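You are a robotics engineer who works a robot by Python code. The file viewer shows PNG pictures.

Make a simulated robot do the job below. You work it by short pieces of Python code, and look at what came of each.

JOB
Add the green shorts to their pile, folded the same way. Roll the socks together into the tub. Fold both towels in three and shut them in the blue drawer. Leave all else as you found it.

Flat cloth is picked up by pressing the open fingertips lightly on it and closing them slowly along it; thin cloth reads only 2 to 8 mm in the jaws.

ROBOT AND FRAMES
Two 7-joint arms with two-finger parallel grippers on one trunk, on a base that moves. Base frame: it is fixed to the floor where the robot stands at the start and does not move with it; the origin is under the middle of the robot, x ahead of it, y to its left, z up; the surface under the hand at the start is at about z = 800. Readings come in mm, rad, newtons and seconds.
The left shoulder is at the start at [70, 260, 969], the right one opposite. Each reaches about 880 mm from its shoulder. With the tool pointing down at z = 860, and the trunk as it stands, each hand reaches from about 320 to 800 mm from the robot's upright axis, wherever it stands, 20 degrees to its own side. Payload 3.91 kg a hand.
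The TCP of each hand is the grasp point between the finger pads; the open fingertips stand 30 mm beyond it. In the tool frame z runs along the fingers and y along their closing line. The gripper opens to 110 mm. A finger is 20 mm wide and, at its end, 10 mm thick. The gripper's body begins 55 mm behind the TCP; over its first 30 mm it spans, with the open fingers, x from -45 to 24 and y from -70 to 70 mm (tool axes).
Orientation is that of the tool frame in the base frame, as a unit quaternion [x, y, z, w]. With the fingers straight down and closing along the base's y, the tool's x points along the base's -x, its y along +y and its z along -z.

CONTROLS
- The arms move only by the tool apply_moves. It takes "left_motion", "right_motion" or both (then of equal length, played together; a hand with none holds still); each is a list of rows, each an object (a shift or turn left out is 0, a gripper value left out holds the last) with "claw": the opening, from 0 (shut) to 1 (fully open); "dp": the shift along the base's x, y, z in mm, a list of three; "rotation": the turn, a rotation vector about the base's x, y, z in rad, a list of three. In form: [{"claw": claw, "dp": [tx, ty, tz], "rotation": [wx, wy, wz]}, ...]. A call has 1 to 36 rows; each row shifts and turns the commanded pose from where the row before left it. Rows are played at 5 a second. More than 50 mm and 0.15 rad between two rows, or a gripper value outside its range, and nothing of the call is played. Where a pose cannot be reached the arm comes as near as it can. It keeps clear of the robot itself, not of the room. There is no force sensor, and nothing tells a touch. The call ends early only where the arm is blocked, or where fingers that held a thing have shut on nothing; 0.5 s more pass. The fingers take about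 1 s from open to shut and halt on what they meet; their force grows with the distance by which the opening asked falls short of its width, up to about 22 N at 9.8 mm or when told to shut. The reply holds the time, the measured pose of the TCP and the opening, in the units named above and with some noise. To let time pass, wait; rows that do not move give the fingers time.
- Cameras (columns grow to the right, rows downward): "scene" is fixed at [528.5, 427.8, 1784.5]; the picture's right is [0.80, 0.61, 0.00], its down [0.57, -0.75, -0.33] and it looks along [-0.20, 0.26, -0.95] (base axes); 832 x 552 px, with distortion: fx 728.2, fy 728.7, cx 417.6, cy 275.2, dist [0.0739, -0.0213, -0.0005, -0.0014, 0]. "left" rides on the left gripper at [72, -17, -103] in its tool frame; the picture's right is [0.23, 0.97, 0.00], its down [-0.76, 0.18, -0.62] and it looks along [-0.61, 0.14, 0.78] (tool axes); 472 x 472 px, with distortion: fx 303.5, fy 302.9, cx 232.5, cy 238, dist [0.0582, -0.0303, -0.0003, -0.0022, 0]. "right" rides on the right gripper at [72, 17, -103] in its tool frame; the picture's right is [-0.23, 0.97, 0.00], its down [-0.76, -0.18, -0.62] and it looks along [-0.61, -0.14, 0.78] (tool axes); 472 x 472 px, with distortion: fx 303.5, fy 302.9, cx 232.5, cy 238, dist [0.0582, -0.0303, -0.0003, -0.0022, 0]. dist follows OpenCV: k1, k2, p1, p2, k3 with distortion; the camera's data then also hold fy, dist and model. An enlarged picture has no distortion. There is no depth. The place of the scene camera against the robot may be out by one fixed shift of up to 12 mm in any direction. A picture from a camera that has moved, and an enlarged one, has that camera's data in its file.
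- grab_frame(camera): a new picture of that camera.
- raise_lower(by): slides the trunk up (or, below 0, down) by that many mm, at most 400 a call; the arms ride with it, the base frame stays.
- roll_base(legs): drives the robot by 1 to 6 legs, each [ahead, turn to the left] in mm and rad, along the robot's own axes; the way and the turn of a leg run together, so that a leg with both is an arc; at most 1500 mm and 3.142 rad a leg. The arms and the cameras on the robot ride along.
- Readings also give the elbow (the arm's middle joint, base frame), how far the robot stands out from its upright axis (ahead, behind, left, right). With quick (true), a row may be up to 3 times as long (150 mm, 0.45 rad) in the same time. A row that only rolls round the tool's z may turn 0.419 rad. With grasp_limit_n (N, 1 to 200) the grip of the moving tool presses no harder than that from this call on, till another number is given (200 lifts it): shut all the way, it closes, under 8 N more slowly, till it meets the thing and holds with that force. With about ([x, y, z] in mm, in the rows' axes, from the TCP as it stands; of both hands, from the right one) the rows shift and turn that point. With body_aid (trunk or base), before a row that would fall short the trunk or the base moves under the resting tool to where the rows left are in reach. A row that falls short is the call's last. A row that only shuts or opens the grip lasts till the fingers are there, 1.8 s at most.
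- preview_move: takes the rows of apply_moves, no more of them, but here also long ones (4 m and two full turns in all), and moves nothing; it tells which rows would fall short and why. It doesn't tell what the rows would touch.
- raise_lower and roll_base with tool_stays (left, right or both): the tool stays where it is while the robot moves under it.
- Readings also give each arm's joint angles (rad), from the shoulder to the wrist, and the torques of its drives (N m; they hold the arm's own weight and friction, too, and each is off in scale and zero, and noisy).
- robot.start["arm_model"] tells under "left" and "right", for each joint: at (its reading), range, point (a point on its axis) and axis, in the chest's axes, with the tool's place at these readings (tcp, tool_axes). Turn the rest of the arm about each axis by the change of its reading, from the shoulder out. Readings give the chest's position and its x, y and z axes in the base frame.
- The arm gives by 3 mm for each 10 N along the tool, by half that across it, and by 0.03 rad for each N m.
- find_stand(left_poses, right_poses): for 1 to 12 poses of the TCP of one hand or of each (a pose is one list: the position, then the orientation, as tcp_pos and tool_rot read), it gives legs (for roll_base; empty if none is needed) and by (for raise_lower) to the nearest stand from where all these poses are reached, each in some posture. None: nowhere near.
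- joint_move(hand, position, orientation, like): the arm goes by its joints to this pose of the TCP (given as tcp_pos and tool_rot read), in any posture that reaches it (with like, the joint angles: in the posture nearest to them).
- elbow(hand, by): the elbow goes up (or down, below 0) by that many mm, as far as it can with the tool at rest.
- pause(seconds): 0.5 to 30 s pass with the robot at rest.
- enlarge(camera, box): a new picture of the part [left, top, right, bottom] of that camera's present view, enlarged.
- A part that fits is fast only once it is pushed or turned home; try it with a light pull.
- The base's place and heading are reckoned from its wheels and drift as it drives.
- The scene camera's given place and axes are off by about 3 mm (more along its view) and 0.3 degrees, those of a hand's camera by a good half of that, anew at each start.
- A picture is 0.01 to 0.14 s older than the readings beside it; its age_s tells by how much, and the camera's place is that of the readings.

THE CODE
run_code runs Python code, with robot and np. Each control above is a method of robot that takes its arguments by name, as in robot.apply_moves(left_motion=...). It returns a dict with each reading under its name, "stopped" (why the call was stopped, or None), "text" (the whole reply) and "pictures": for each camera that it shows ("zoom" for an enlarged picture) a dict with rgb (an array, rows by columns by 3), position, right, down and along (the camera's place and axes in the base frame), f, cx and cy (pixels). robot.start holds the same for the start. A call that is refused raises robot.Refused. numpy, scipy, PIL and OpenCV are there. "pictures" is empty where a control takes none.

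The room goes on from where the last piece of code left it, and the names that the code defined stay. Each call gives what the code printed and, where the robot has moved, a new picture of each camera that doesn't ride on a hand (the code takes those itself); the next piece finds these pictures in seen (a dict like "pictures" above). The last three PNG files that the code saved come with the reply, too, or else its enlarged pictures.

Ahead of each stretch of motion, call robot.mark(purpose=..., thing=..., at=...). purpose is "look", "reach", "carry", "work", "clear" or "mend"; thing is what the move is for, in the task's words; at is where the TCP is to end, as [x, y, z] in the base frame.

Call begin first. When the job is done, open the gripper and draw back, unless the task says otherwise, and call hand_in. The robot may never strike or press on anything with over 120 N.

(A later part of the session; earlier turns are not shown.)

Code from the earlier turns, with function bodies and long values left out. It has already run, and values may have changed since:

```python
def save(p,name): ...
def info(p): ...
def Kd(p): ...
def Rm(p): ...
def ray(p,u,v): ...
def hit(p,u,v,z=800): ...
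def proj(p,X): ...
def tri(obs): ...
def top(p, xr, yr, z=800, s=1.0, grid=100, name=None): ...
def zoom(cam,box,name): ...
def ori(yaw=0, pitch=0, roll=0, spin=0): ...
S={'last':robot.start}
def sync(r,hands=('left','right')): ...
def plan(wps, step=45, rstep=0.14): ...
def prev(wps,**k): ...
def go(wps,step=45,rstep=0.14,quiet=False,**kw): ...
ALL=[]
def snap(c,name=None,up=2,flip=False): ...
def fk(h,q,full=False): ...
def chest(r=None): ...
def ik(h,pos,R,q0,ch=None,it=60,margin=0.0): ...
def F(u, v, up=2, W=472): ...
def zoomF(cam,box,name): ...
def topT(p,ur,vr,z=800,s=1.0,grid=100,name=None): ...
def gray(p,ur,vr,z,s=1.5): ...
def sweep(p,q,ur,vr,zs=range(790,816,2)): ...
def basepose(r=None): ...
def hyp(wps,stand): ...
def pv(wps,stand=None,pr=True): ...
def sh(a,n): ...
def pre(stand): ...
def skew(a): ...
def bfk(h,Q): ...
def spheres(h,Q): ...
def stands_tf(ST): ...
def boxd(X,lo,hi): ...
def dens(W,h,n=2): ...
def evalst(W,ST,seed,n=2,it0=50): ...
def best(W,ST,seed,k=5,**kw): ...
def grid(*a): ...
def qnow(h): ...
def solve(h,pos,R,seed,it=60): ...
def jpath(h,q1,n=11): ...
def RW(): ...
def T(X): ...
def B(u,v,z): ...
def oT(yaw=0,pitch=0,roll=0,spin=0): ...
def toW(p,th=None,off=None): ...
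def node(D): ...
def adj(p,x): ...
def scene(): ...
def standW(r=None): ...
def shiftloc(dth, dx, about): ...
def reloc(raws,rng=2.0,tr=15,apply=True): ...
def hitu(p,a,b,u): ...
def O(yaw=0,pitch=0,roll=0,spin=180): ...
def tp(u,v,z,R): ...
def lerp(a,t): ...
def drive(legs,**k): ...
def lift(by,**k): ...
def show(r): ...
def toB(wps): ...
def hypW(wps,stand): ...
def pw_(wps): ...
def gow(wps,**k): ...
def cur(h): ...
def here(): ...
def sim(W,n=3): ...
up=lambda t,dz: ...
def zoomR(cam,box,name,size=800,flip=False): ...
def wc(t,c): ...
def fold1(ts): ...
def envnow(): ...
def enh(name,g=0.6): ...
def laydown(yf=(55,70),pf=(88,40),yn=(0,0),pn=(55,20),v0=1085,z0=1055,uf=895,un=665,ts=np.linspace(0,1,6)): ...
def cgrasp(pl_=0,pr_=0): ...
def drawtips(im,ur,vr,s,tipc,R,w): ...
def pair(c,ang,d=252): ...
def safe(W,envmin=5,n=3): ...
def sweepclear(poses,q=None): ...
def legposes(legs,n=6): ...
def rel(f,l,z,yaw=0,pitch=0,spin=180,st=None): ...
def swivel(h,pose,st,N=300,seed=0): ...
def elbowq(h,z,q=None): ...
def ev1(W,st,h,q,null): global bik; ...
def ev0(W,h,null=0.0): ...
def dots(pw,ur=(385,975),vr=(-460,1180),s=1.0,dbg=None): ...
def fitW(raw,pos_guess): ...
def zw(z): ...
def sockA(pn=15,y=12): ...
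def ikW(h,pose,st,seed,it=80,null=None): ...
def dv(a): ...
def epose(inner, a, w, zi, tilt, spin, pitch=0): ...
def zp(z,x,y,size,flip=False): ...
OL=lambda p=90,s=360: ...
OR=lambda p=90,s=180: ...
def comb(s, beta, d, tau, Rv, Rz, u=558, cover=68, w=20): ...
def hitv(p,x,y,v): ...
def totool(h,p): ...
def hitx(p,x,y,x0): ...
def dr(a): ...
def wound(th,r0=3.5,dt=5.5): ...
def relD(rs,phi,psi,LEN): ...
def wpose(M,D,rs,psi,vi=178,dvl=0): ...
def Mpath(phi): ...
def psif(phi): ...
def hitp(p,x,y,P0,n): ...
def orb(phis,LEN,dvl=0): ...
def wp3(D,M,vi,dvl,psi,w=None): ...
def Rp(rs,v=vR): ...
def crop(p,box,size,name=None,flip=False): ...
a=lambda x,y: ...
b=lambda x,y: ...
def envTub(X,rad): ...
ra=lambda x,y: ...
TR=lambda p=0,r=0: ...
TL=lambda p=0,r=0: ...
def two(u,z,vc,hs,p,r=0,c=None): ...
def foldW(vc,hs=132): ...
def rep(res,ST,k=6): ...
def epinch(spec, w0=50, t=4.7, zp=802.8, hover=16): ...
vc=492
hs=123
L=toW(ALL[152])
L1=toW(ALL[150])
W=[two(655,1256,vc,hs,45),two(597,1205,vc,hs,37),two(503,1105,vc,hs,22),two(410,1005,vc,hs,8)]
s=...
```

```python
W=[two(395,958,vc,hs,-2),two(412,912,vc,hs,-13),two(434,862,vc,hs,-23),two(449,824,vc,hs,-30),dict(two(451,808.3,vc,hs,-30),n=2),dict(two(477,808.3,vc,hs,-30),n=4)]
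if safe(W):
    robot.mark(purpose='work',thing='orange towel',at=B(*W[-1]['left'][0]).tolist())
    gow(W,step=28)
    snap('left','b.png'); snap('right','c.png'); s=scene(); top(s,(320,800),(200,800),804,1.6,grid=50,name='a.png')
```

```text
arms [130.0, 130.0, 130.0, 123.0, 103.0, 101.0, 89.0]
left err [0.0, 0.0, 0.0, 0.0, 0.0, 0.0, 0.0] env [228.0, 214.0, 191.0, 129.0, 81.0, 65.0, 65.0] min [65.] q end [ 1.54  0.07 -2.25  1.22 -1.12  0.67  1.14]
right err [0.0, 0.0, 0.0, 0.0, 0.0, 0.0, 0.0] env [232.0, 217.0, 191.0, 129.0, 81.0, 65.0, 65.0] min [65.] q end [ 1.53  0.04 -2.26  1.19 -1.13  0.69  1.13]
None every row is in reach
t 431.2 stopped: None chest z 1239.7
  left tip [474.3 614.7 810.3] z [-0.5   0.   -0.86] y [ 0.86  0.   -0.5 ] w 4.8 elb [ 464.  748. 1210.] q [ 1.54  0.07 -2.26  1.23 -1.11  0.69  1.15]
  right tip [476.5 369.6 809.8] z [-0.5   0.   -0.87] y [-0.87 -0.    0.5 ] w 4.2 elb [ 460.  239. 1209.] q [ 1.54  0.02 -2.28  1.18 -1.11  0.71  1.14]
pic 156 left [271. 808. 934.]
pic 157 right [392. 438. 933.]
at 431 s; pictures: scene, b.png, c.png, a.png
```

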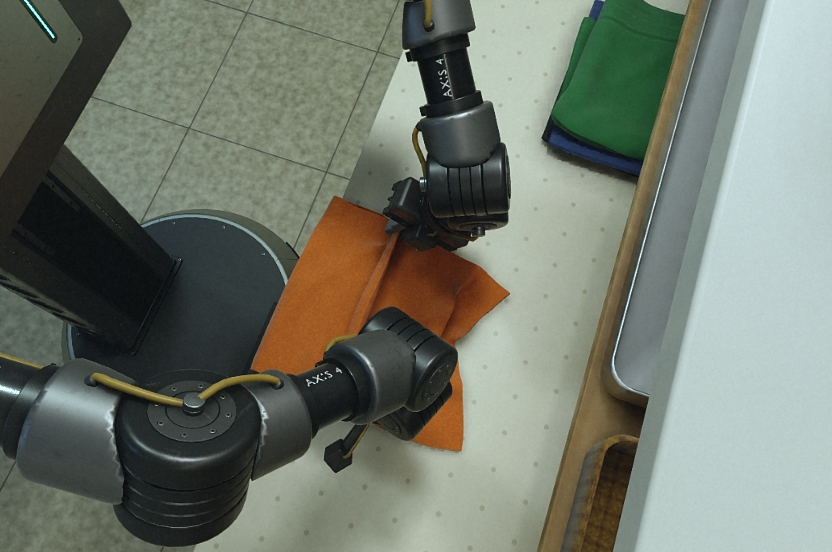

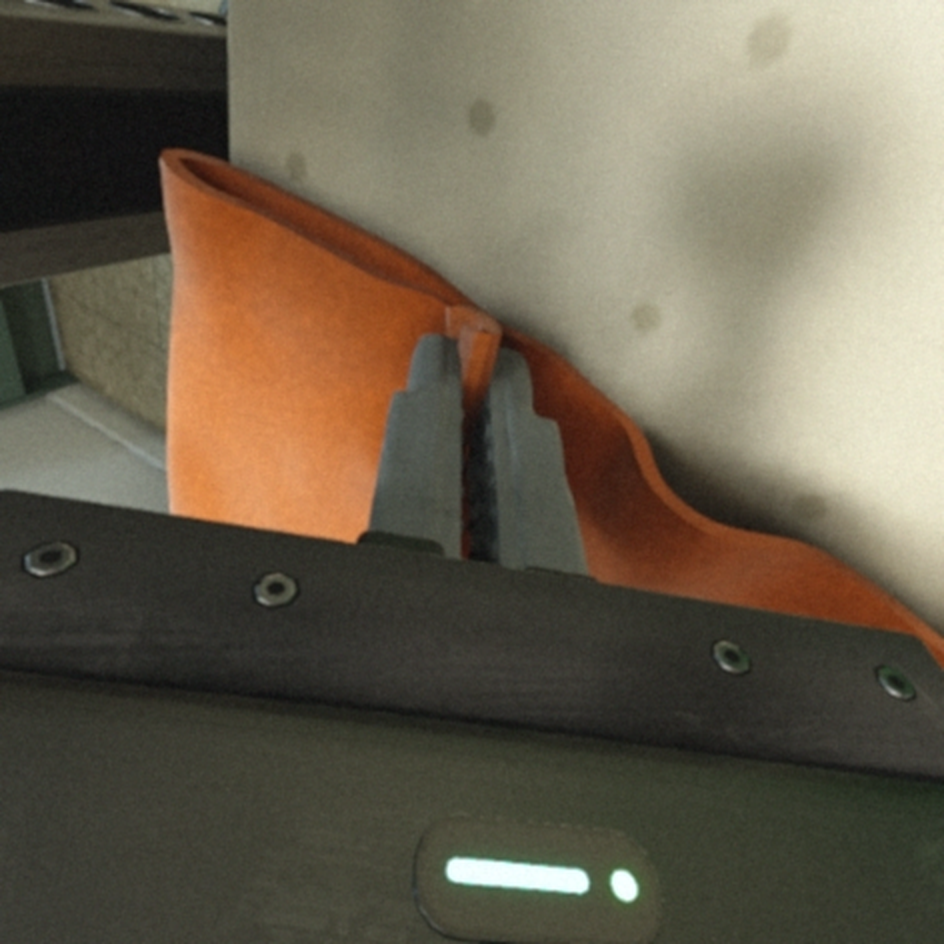

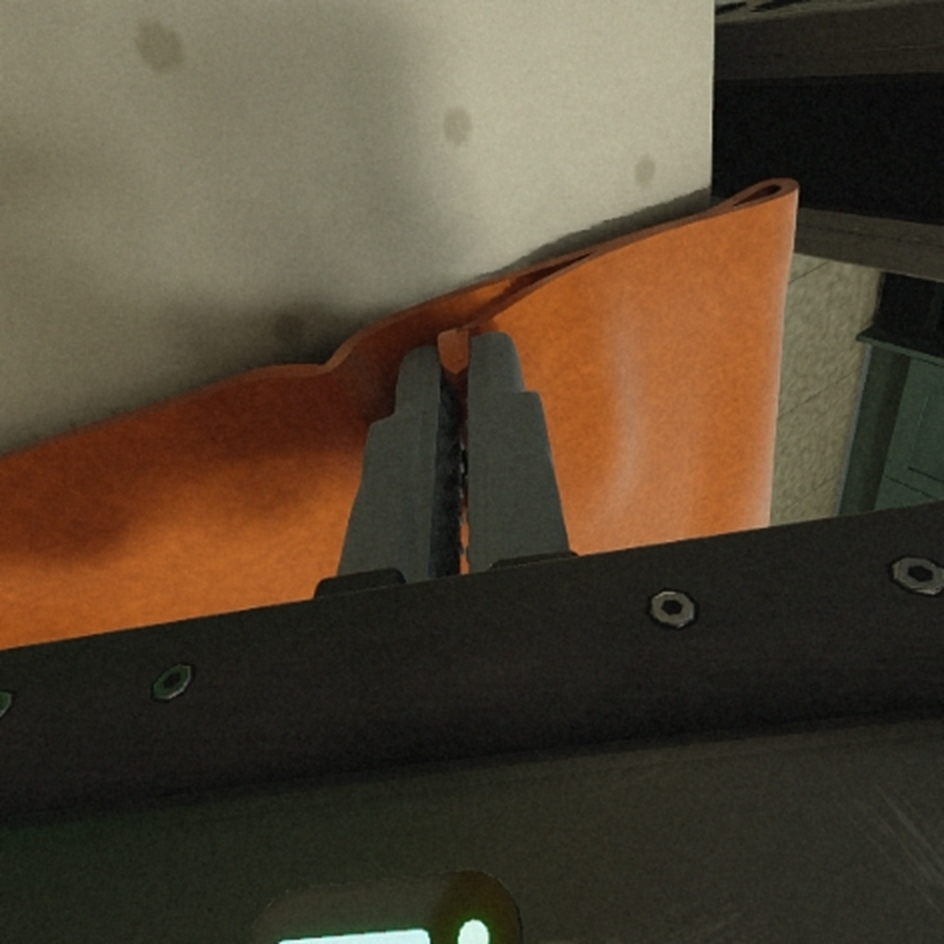

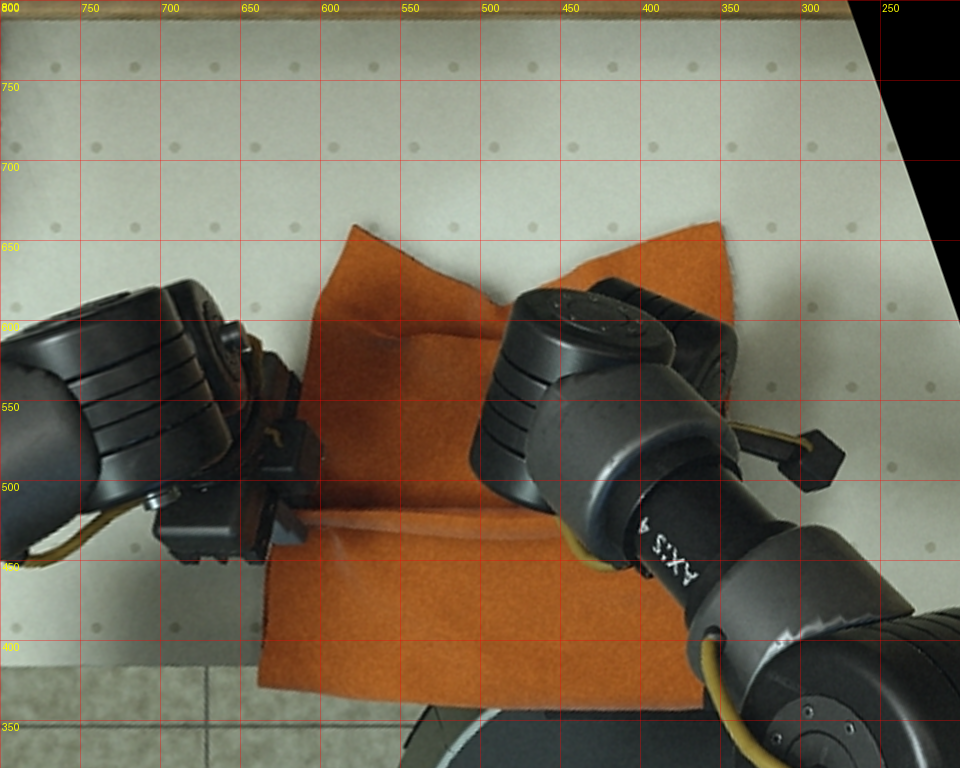

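```python
spec=dict(left=((615,582.5),154,180),right=((618,357.5),193,360))
down,shut=epinch(spec)
W=[two(484,816,vc,hs,-28,0,.2),two(497,822,vc,hs,-22,0,.32),two(530,826,vc,hs,-12,0,.36),dict(left=tp(590,595,850,O(-12,-5,0,270))+(.45,),right=tp(590,362,850,O(6,-5,0,90))+(.45,))]+down[:1]
print(safe(W+down[1:]+shut))
```

```text
arms [90.0, 92.0, 103.0, 114.0, 90.0, 31.0, 28.0, 28.0, 26.0, 22.0, 16.0, 20.0, 24.0, 28.0]
left err [0.0, 0.0, 0.0, 0.0, 0.0, 0.0, 0.0, 0.0, 0.0, 0.0, 0.0, 0.0, 0.0, 0.0] env [65.0, 76.0, 90.0, 101.0, 76.0, 47.0, 54.0, 54.0, 55.0, 56.0, 58.0, 58.0, 57.0, 57.0] min [47.] q end [ 1.48 -0.17 -2.32  0.68 -1.14  0.57  0.51]
right err [0.0, 0.0, 0.0, 0.0, 0.0, 0.0, 0.0, 0.0, 0.0, 0.0, 0.0, 0.0, 0.0, 0.0] env [65.0, 76.0, 90.0, 102.0, 74.0, 37.0, 44.0, 44.0, 44.0, 45.0, 46.0, 47.0, 47.0, 47.0] min [37.] q end [ 1.49 -0.08 -2.28  0.73 -1.14  0.54  0.67]
None every row is in reach
True
at 431 s; pictures: scene
```

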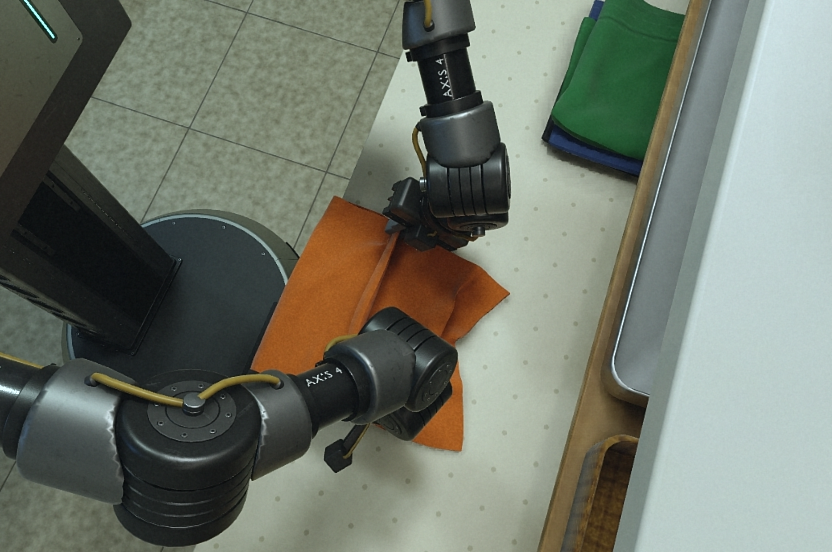

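```python
def epinch(spec,w0=50,t=4.7,zp=802.8,hover=16):
    def P(w,z,tl,c=None):
        d={h:epose(s_[0],s_[1],w,z+(10*abs(np.sin(np.radians(s_[3])))*.6 if len(s_)>3 else 0),tl,s_[2],s_[3] if len(s_)>3 else 0) for h,s_ in spec.items()}
        if c is not None: d={h:v[:2]+(c,) for h,v in d.items()}
        return d
    tf=lambda w:min(9,np.degrees(np.arcsin((t+.8)/(w+10))))
    down=[P(w0,zp+hover,tf(w0)),dict(P(w0,zp,tf(w0)),n=3)]
    shut=[P(w,zp,tf(w)) for w in np.linspace(w0,13,7)[1:]]+[P(8,zp+.5,9,0)]
    return down,shut
spec=dict(left=((615,582.5),154,180,-6),right=((618,357.5),193,360,6))
down,shut=epinch(spec,hover=22)
W=[dict(two(480,815,vc,hs,-28,0,.2),n=2),dict(two(490,822,vc,hs,-24,0,.32),n=2),two(520,834,vc,hs,-15,0,.38),dict(left=tp(590,595,855,O(-14,-5,-3,270))+(.45,),right=tp(590,362,855,O(7,-5,3,90))+(.45,))]+down[:1]
if safe(W+down[1:]+shut):
    robot.mark(purpose='clear',thing='orange towel',at=B(*W[2]['left'][0]).tolist())
    gow(W[:3],step=30,quiet=True)
    robot.mark(purpose='reach',thing='orange towel',at=B(*down[1]['left'][0]).tolist())
    gow(W[3:],step=35)
    snap('left','b.png'); snap('right','c.png'); s=scene(); top(s,(320,800),(200,800),804,1.6,grid=50,name='a.png')
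```

```text
arms [90.0, 94.0, 101.0, 111.0, 118.0, 81.0, 78.0, 77.0, 76.0, 72.0, 66.0, 70.0, 74.0, 78.0]
left err [0.0, 0.0, 0.0, 0.0, 0.0, 0.0, 0.0, 0.0, 0.0, 0.0, 0.0, 0.0, 0.0, 0.0] env [65.0, 75.0, 87.0, 100.0, 74.0, 37.0, 47.0, 47.0, 48.0, 49.0, 51.0, 51.0, 50.0, 49.0] min [37.] q end [ 1.49 -0.13 -2.33  0.68 -1.08  0.66  0.49]
right err [0.0, 0.0, 0.0, 0.0, 0.0, 0.0, 0.0, 0.0, 0.0, 0.0, 0.0, 0.0, 0.0, 0.0] env [65.0, 75.0, 87.0, 101.0, 73.0, 30.0, 39.0, 39.0, 40.0, 40.0, 41.0, 41.0, 42.0, 42.0] min [30.] q end [ 1.49 -0.02 -2.24  0.76 -1.09  0.58  0.64]
None every row is in reach
t 435.7 stopped: None chest z 1239.5
  left tip [637.5 571.6 823.5] z [-0.13 -0.05 -0.99] y [ 0.89 -0.45 -0.09] w 49.1 elb [ 459.  682. 1206.] q [ 1.54 -0.11 -2.32  0.74 -1.02  0.63  0.55]
  right tip [642.8 362.8 823.2] z [-0.11  0.08 -0.99] y [-0.97 -0.23  0.09] w 50.2 elb [ 459.  252. 1209.] q [ 1.54 -0.01 -2.26  0.8  -1.02  0.58  0.71]
pic 158 left [419. 818. 950.]
pic 159 right [520. 459. 949.]
at 436 s; pictures: scene, b.png, c.png, a.png
```

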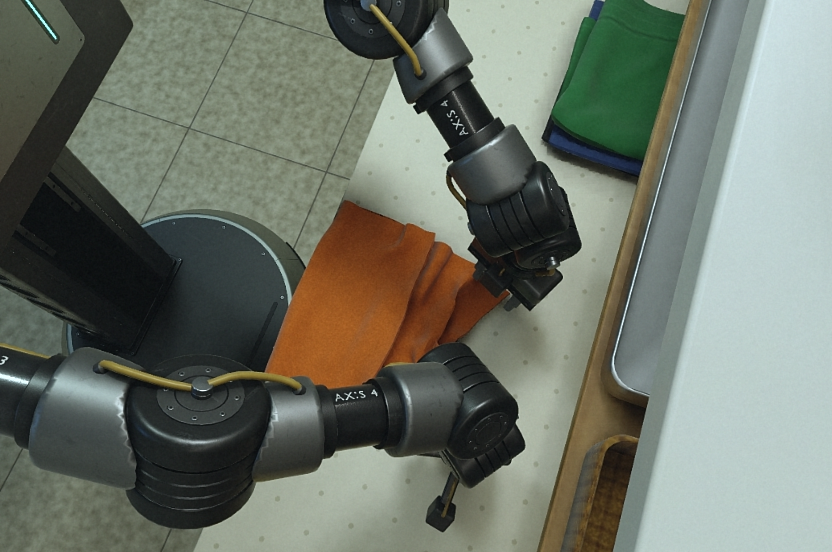

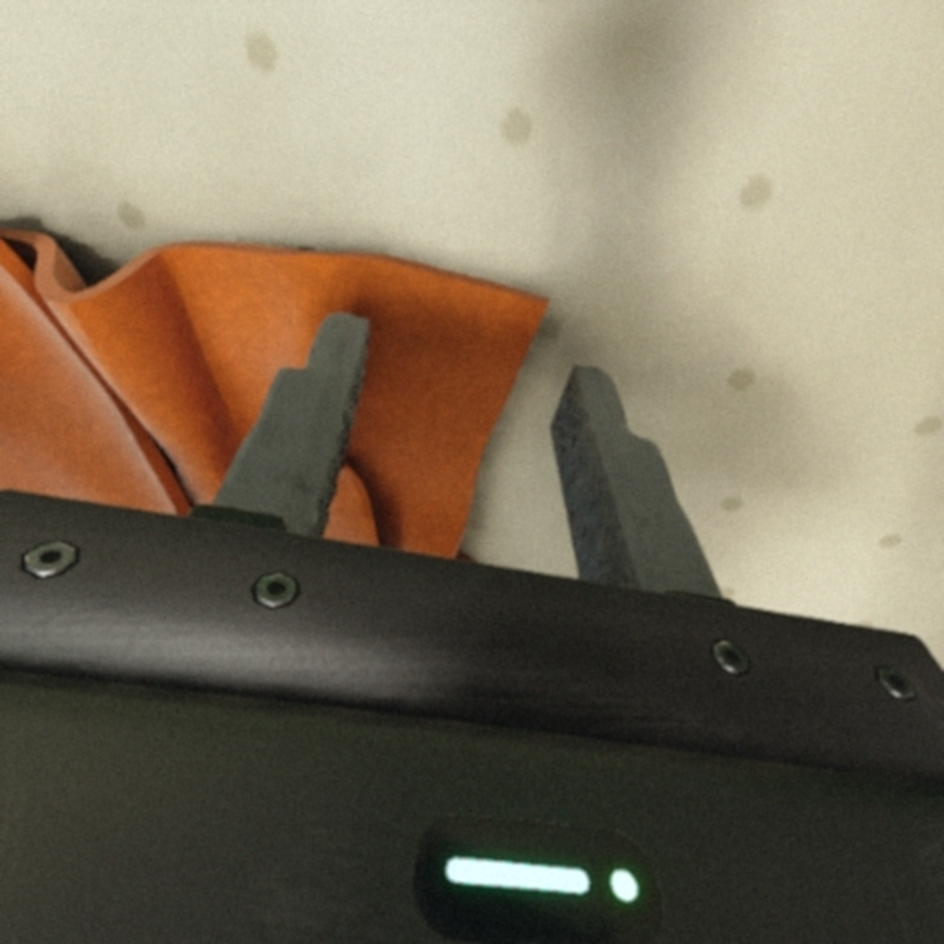

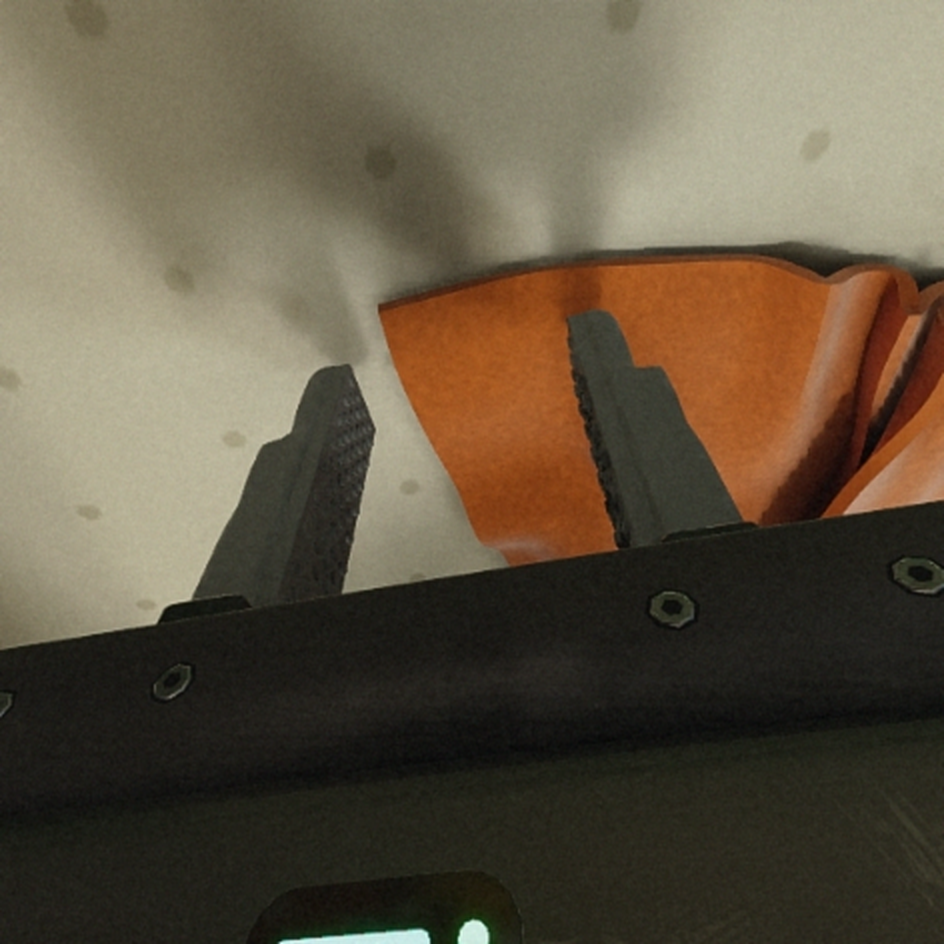

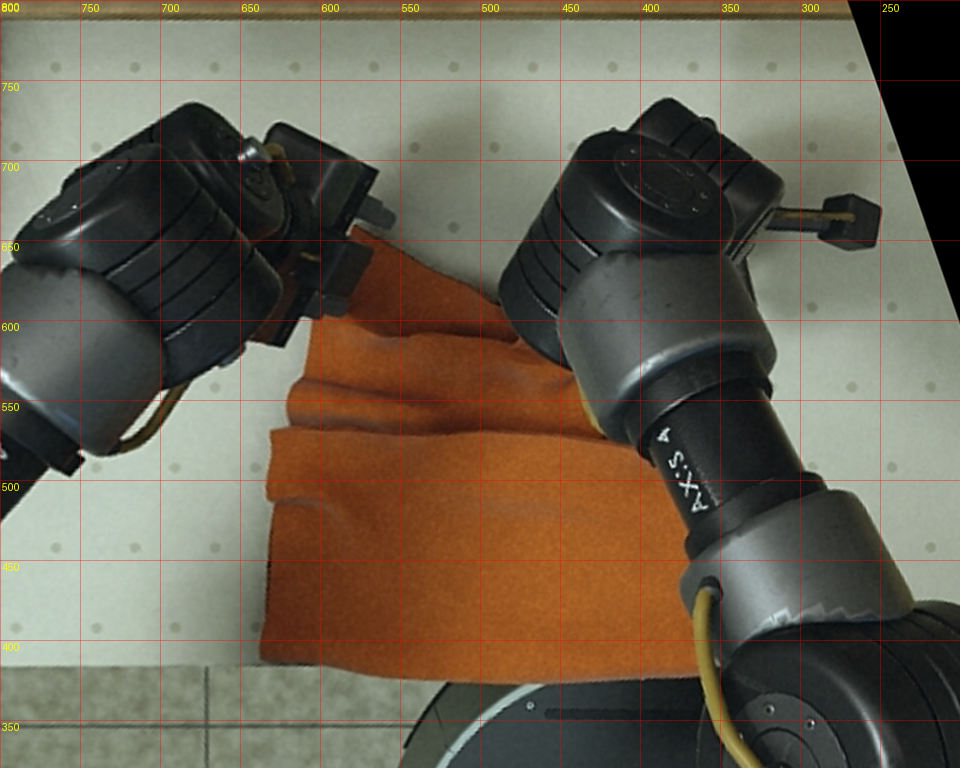

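```python
L=toW(ALL[158]); R_=toW(ALL[159])
for nm,p,pts in (('L',L,[(548,299),(490,440),(400,260),(300,250)]),('R',R_,[(379,309),(440,450),(560,265),(700,260)])):
    I=np.array(spec['left' if nm=='L' else 'right'][0]);a=spec['left' if nm=='L' else 'right'][1]
    for x,y in pts:
        q=hit(p,x/2,y/2,804.5)[:2];print(nm,q.round(1),'along',((q-I)@dv(a)).round(1),'across',((q-I)@dv(a+90)).round(1))
```

```text
L [659.4 578.3] along -41.7 across -15.7
L [635.2 535.1] along -39.0 across 33.7
L [624.9 595. ] along -3.4 across -15.6
L [600.7 602. ] along 21.4 across -11.2
R [662.7 353.5] along -42.6 across 14.0
R [648.4 402.4] along -39.7 across -37.0
R [616.6 344. ] along 4.4 across 12.8
R [580.2 344.7] along 39.7 across 4.0
at 436 s; pictures: none, as the robot has not moved
```

```python
W=[dict(left=tp(630,590,822,O(-14,0,-4,270)),right=tp(632,357,822,O(7,0,4,90))),two(645,836,488,122,8),dict(two(655,840,490,128,12),n=2)]
if safe(down[1:]+shut+W):
    gow(down[1:]+shut)
    if S['ok'] and min(S['last']['left_grip_width'],S['last']['right_grip_width'])>2.5:
        robot.mark(purpose='work',thing='orange towel',at=B(*W[-1]['left'][0]).tolist())
        gow(W,step=20)
    snap('left','b.png'); snap('right','c.png'); s=scene(); top(s,(320,800),(200,800),804,1.6,grid=50,name='a.png')
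```

```text
arms [82.0, 78.0, 77.0, 76.0, 72.0, 66.0, 70.0, 74.0, 78.0, 134.0, 126.0, 140.0]
left err [0.0, 0.0, 0.0, 0.0, 0.0, 0.0, 0.0, 0.0, 0.0, 0.0, 0.0, 0.0] env [38.0, 47.0, 47.0, 48.0, 49.0, 51.0, 51.0, 50.0, 49.0, 52.0, 66.0, 71.0] min [38.] q end [ 1.57  0.18 -2.03  1.26 -1.04 -0.05  1.12]
right err [0.0, 0.0, 0.0, 0.0, 0.0, 0.0, 0.0, 0.0, 0.0, 0.0, 0.0, 0.0] env [32.0, 39.0, 39.0, 40.0, 40.0, 41.0, 41.0, 42.0, 42.0, 51.0, 67.0, 71.0] min [32.] q end [ 1.57  0.16 -2.03  1.23 -1.04 -0.04  1.1 ]
None every row is in reach
t 437.9 stopped: None chest z 1239.4
  left tip [619.1 579.9 803.9] z [-0.18 -0.02 -0.98] y [ 0.88 -0.45 -0.15] w 6.3 elb [ 456.  676. 1191.] q [ 1.5  -0.13 -2.36  0.71 -1.04  0.67  0.53]
  right tip [623.6 357.9 803.7] z [-0.17  0.06 -0.98] y [-0.96 -0.24  0.15] w 6.7 elb [ 457.  259. 1194.] q [ 1.5  -0.03 -2.29  0.77 -1.04  0.62  0.69]
t 439.8 stopped: None chest z 1239.5
  left tip [654.7 615.2 841.9] z [ 0.21 -0.01 -0.98] y [0.98 0.01 0.21] w 6.5 elb [ 463.  789. 1226.] q [ 1.57  0.19 -2.02  1.26 -1.04 -0.06  1.12]
  right tip [655.6 365.3 840.6] z [ 0.21  0.01 -0.98] y [-0.98 -0.   -0.21] w 4.6 elb [ 460.  196. 1229.] q [ 1.58  0.15 -2.06  1.23 -1.   -0.02  1.12]
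pic 160 left [349. 835. 968.]
pic 161 right [473. 458. 966.]
at 440 s; pictures: scene, b.png, c.png, a.png
```

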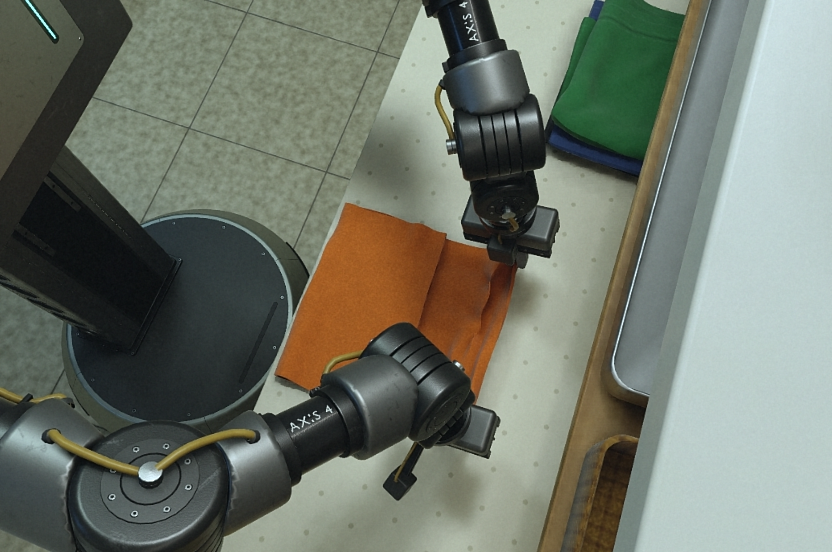

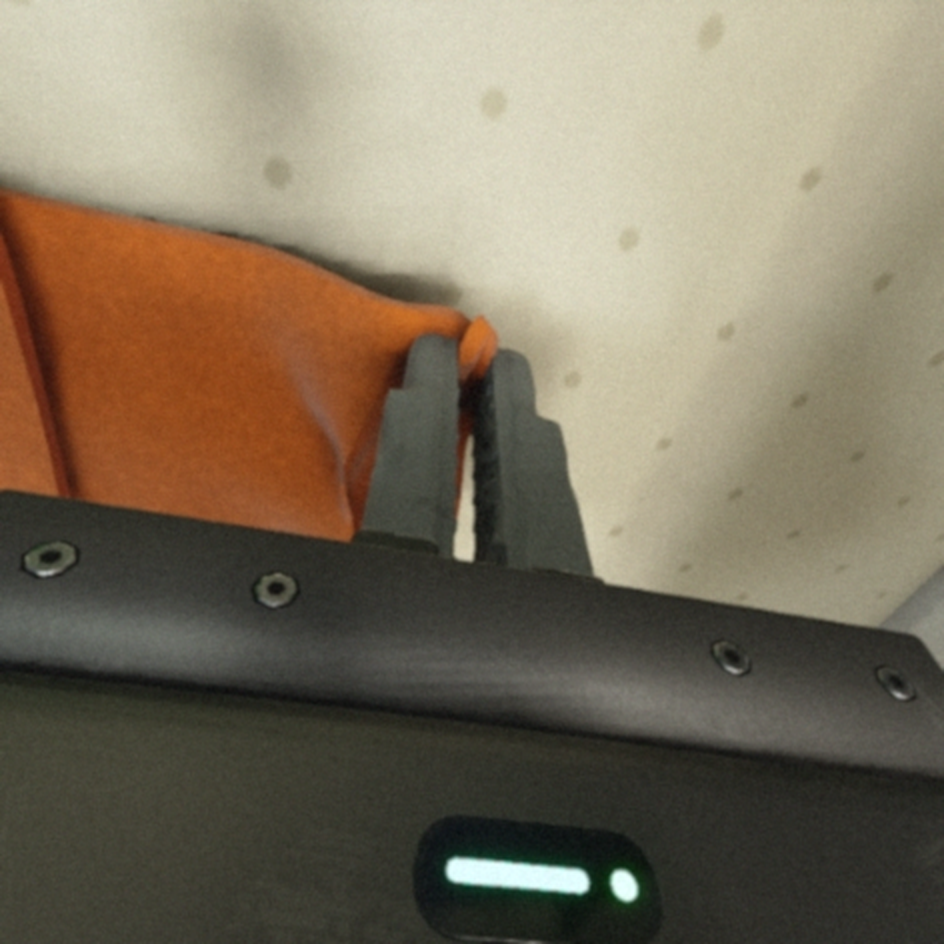

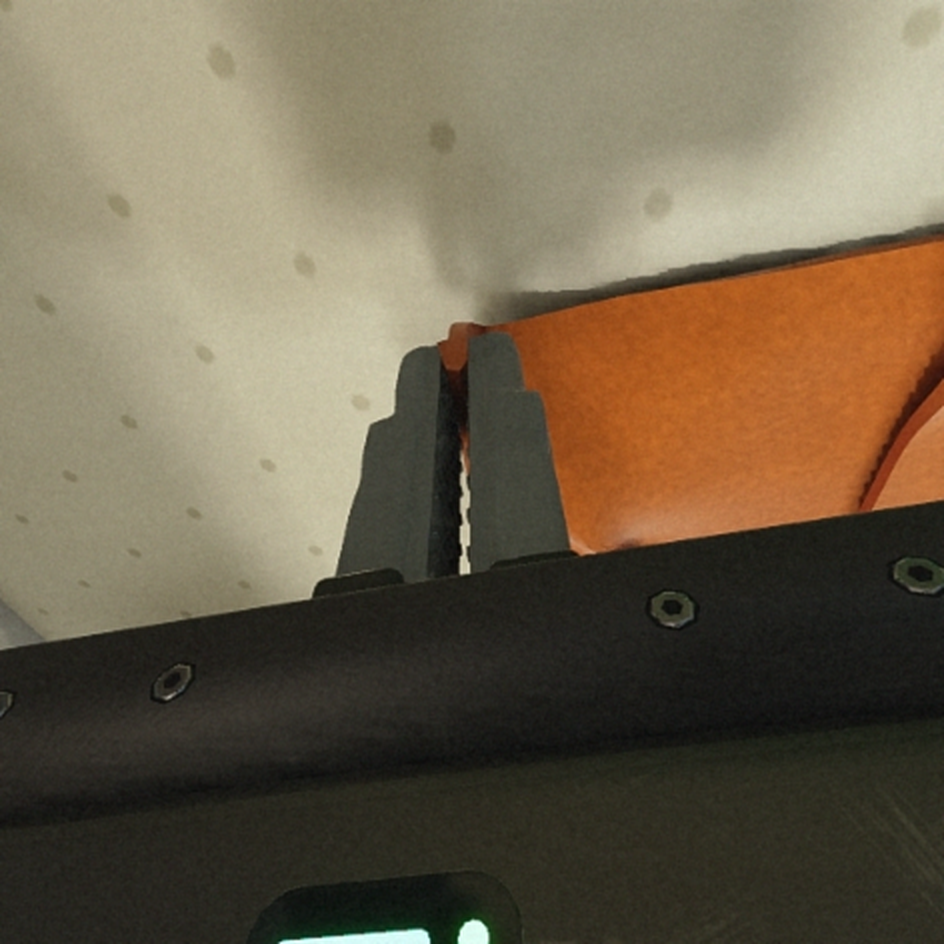

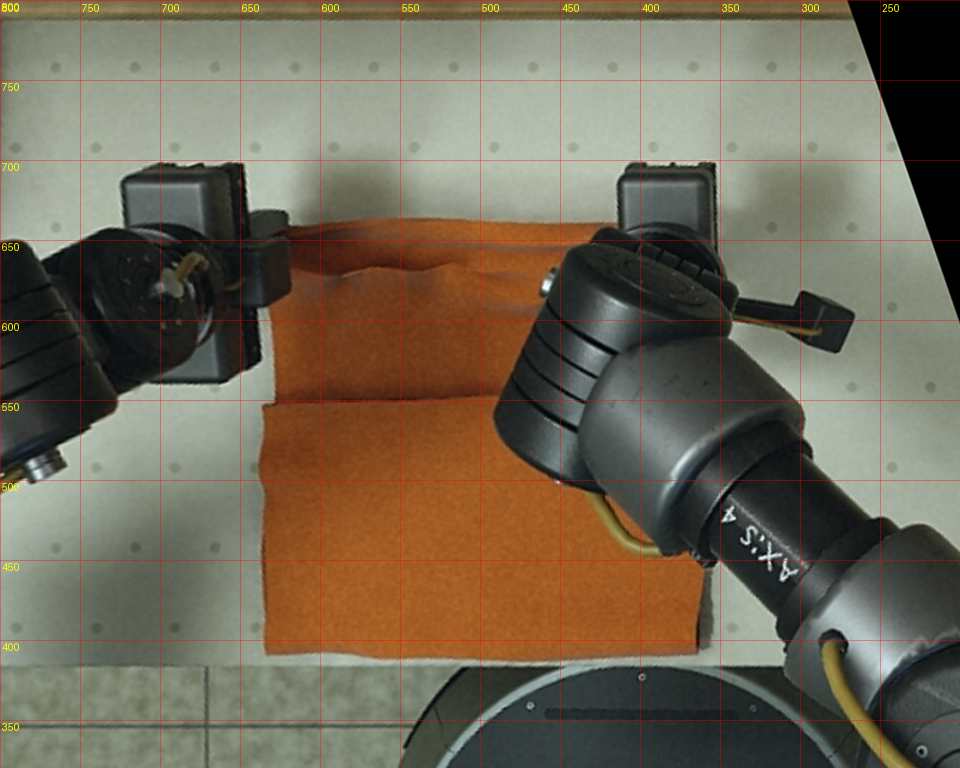

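```python
z=zoomR('scene',[400,220,540,420],'a.png',900)
```

```text
at 440 s; pictures: a.png
```

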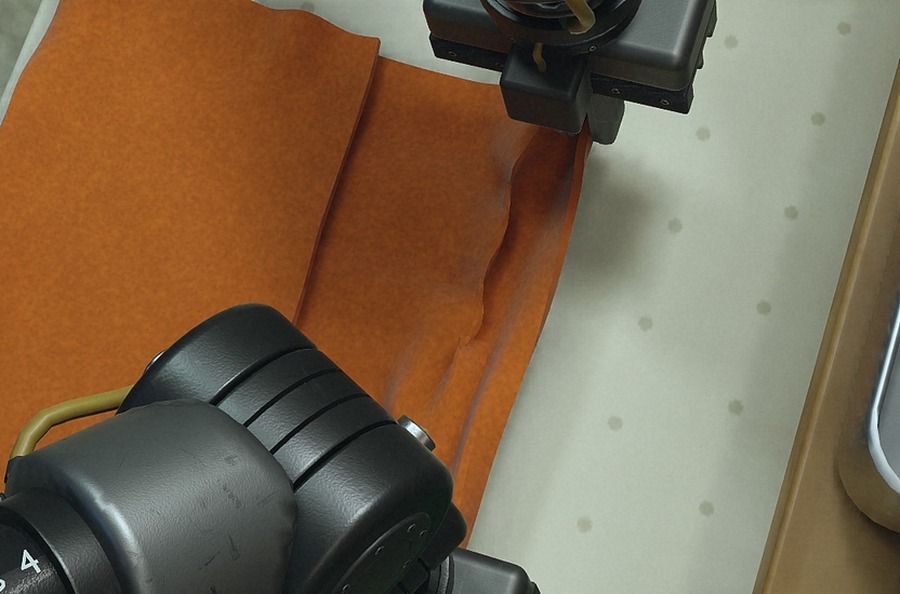

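```python
vc=494;hs=123
W=[two(622,878,vc-2,hs,12),two(558,903,vc,hs,14),two(495,878,vc,hs,22),two(466,830,vc,hs,30),dict(two(463,813,vc,hs,30),n=2),dict(two(428,813,vc,hs,30),n=5)]
if safe(W):
    robot.mark(purpose='work',thing='orange towel',at=B(*W[-1]['left'][0]).tolist())
    gow(W,step=25)
    snap('left','b.png'); snap('right','c.png'); s=scene(); top(s,(320,800),(200,800),810,1.6,grid=50,name='a.png')
```

```text
arms [140.0, 130.0, 130.0, 107.0, 66.0, 66.0, 38.0]
left err [0.0, 0.0, 0.0, 0.0, 0.0, 0.0, 0.0] env [71.0, 99.0, 162.0, 146.0, 87.0, 70.0, 78.0] min [70.] q end [ 1.56 -0.09 -2.41  2.25 -1.32 -0.88  2.46]
right err [0.0, 0.0, 0.0, 0.0, 0.0, 0.0, 0.0] env [73.0, 99.0, 162.0, 146.0, 87.0, 70.0, 78.0] min [70.] q end [ 1.56 -0.11 -2.39  2.22 -1.32 -0.87  2.43]
None every row is in reach
t 444.2 stopped: None chest z 1240.1
  left tip [429.4 616.  814.4] z [ 0.5  -0.   -0.86] y [0.86 0.   0.5 ] w 6.3 elb [ 461.  694. 1212.] q [ 1.56 -0.08 -2.4   2.25 -1.33 -0.9   2.46]
  right tip [429.  370.4 814. ] z [ 0.5   0.   -0.86] y [-0.86  0.01 -0.5 ] w 4.6 elb [ 456.  285. 1213.] q [ 1.56 -0.1  -2.38  2.22 -1.32 -0.87  2.43]
pic 162 left [100. 755. 921.]
pic 163 right [219. 382. 920.]
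at 444 s; pictures: scene, b.png, c.png, a.png
```

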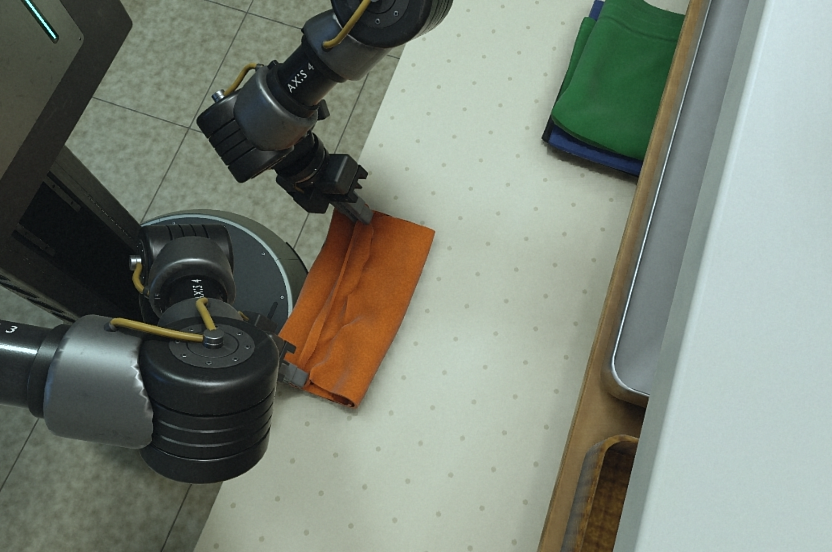

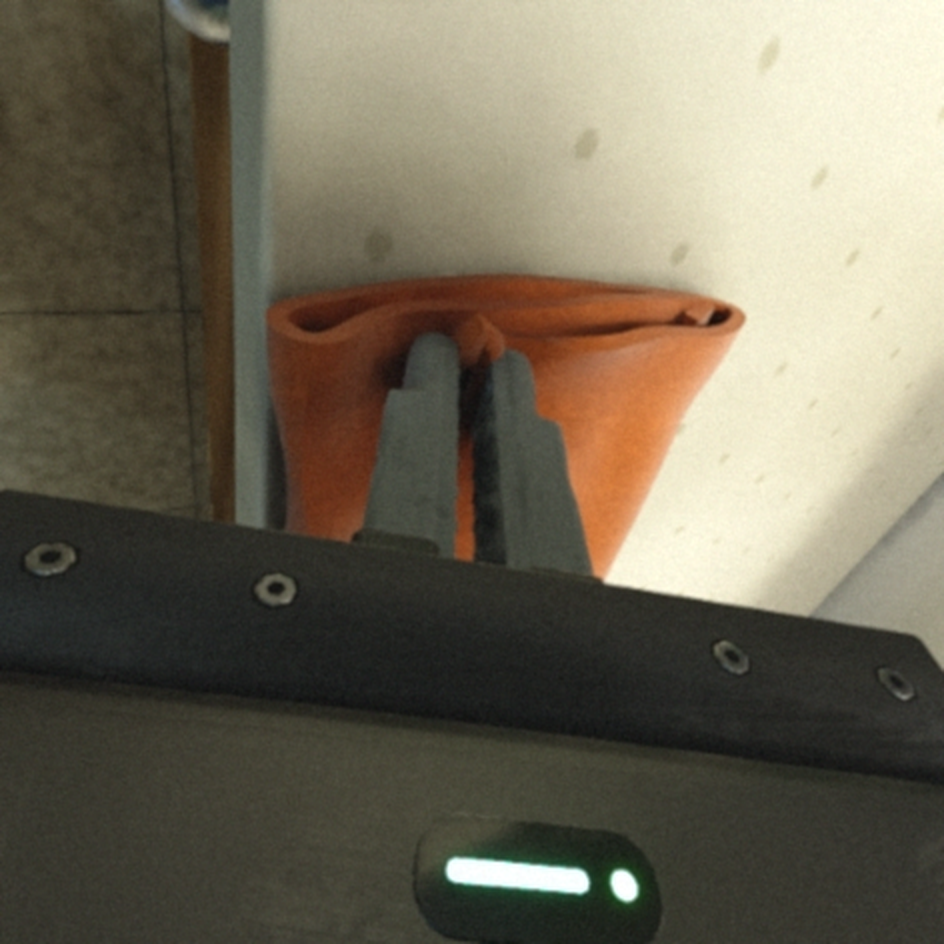

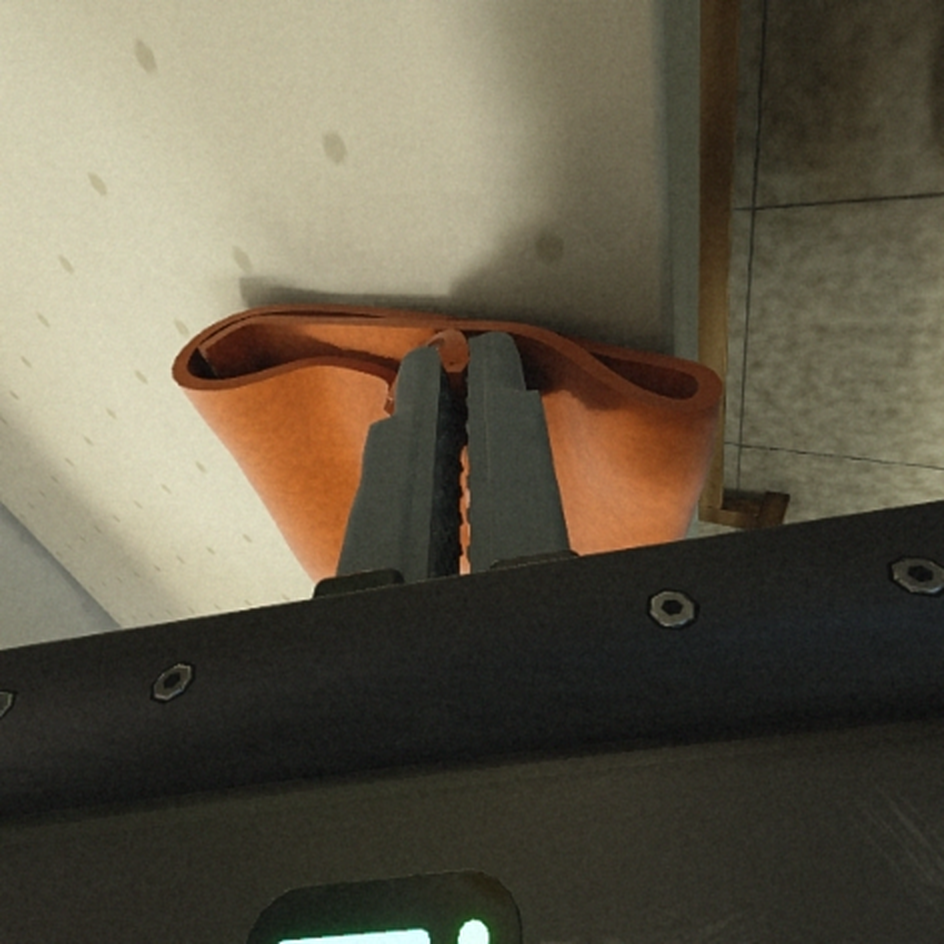

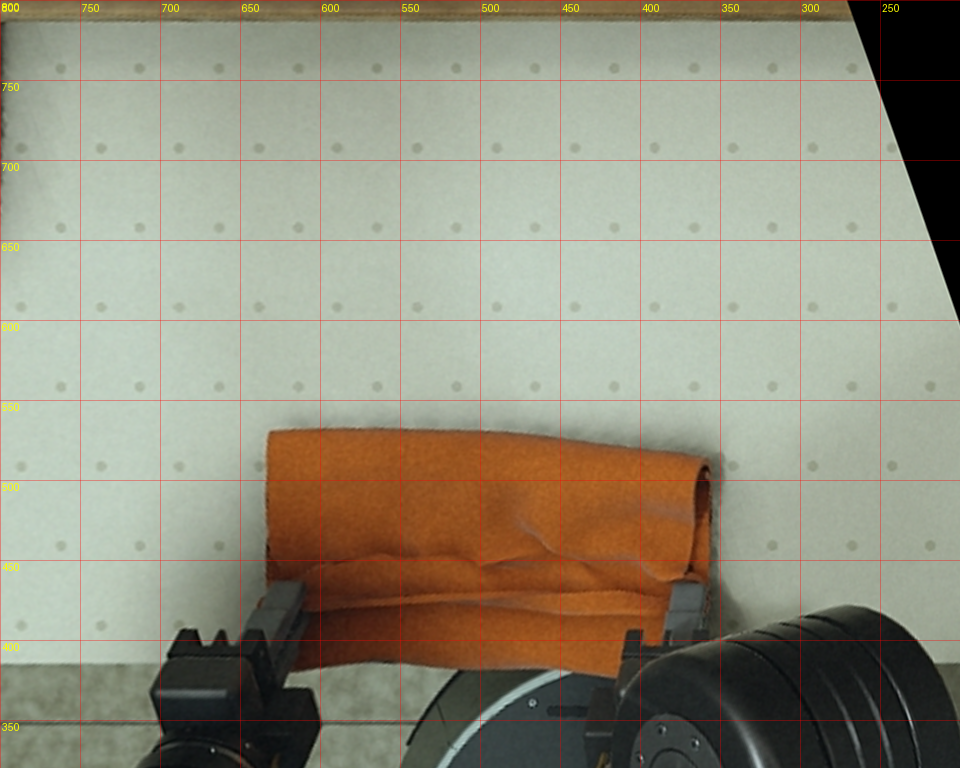

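```python
L=toW(ALL[162]); R_=toW(ALL[163])
for nm,p,pts in (('L',L,[(267,318,810),(746,318,810),(700,318,808),(270,200,800),(270,260,800),(500,275,802)]),('R',R_,[(724,390,808),(172,372,810),(200,350,808),(668,300,800),(655,100,800),(400,306,802)])):
    for x,y,z in pts: print(nm,x,y,hit(p,x/2,y/2,z).round(1))
z=zoomR('right',[70,120,380,260],'a.png',1100);z=zoomR('left',[110,110,390,240],'b.png',1100)
```

```text
L 267 318 [382.5 630.1 810. ]
L 746 318 [541.9 625.  810. ]
L 700 318 [520.6 624.8 808. ]
L 270 200 [385.7 649.  800. ]
L 270 260 [385.9 637.5 800. ]
L 500 275 [442. 636. 802.]
R 724 390 [369.9 372.4 808. ]
R 172 372 [564.6 382.7 810. ]
R 200 350 [542.7 373.2 808. ]
R 668 300 [383.  356.8 800. ]
R 655 100 [384.3 320.6 800. ]
R 400 306 [452.7 357.9 802. ]
at 444 s; pictures: a.png, b.png
```

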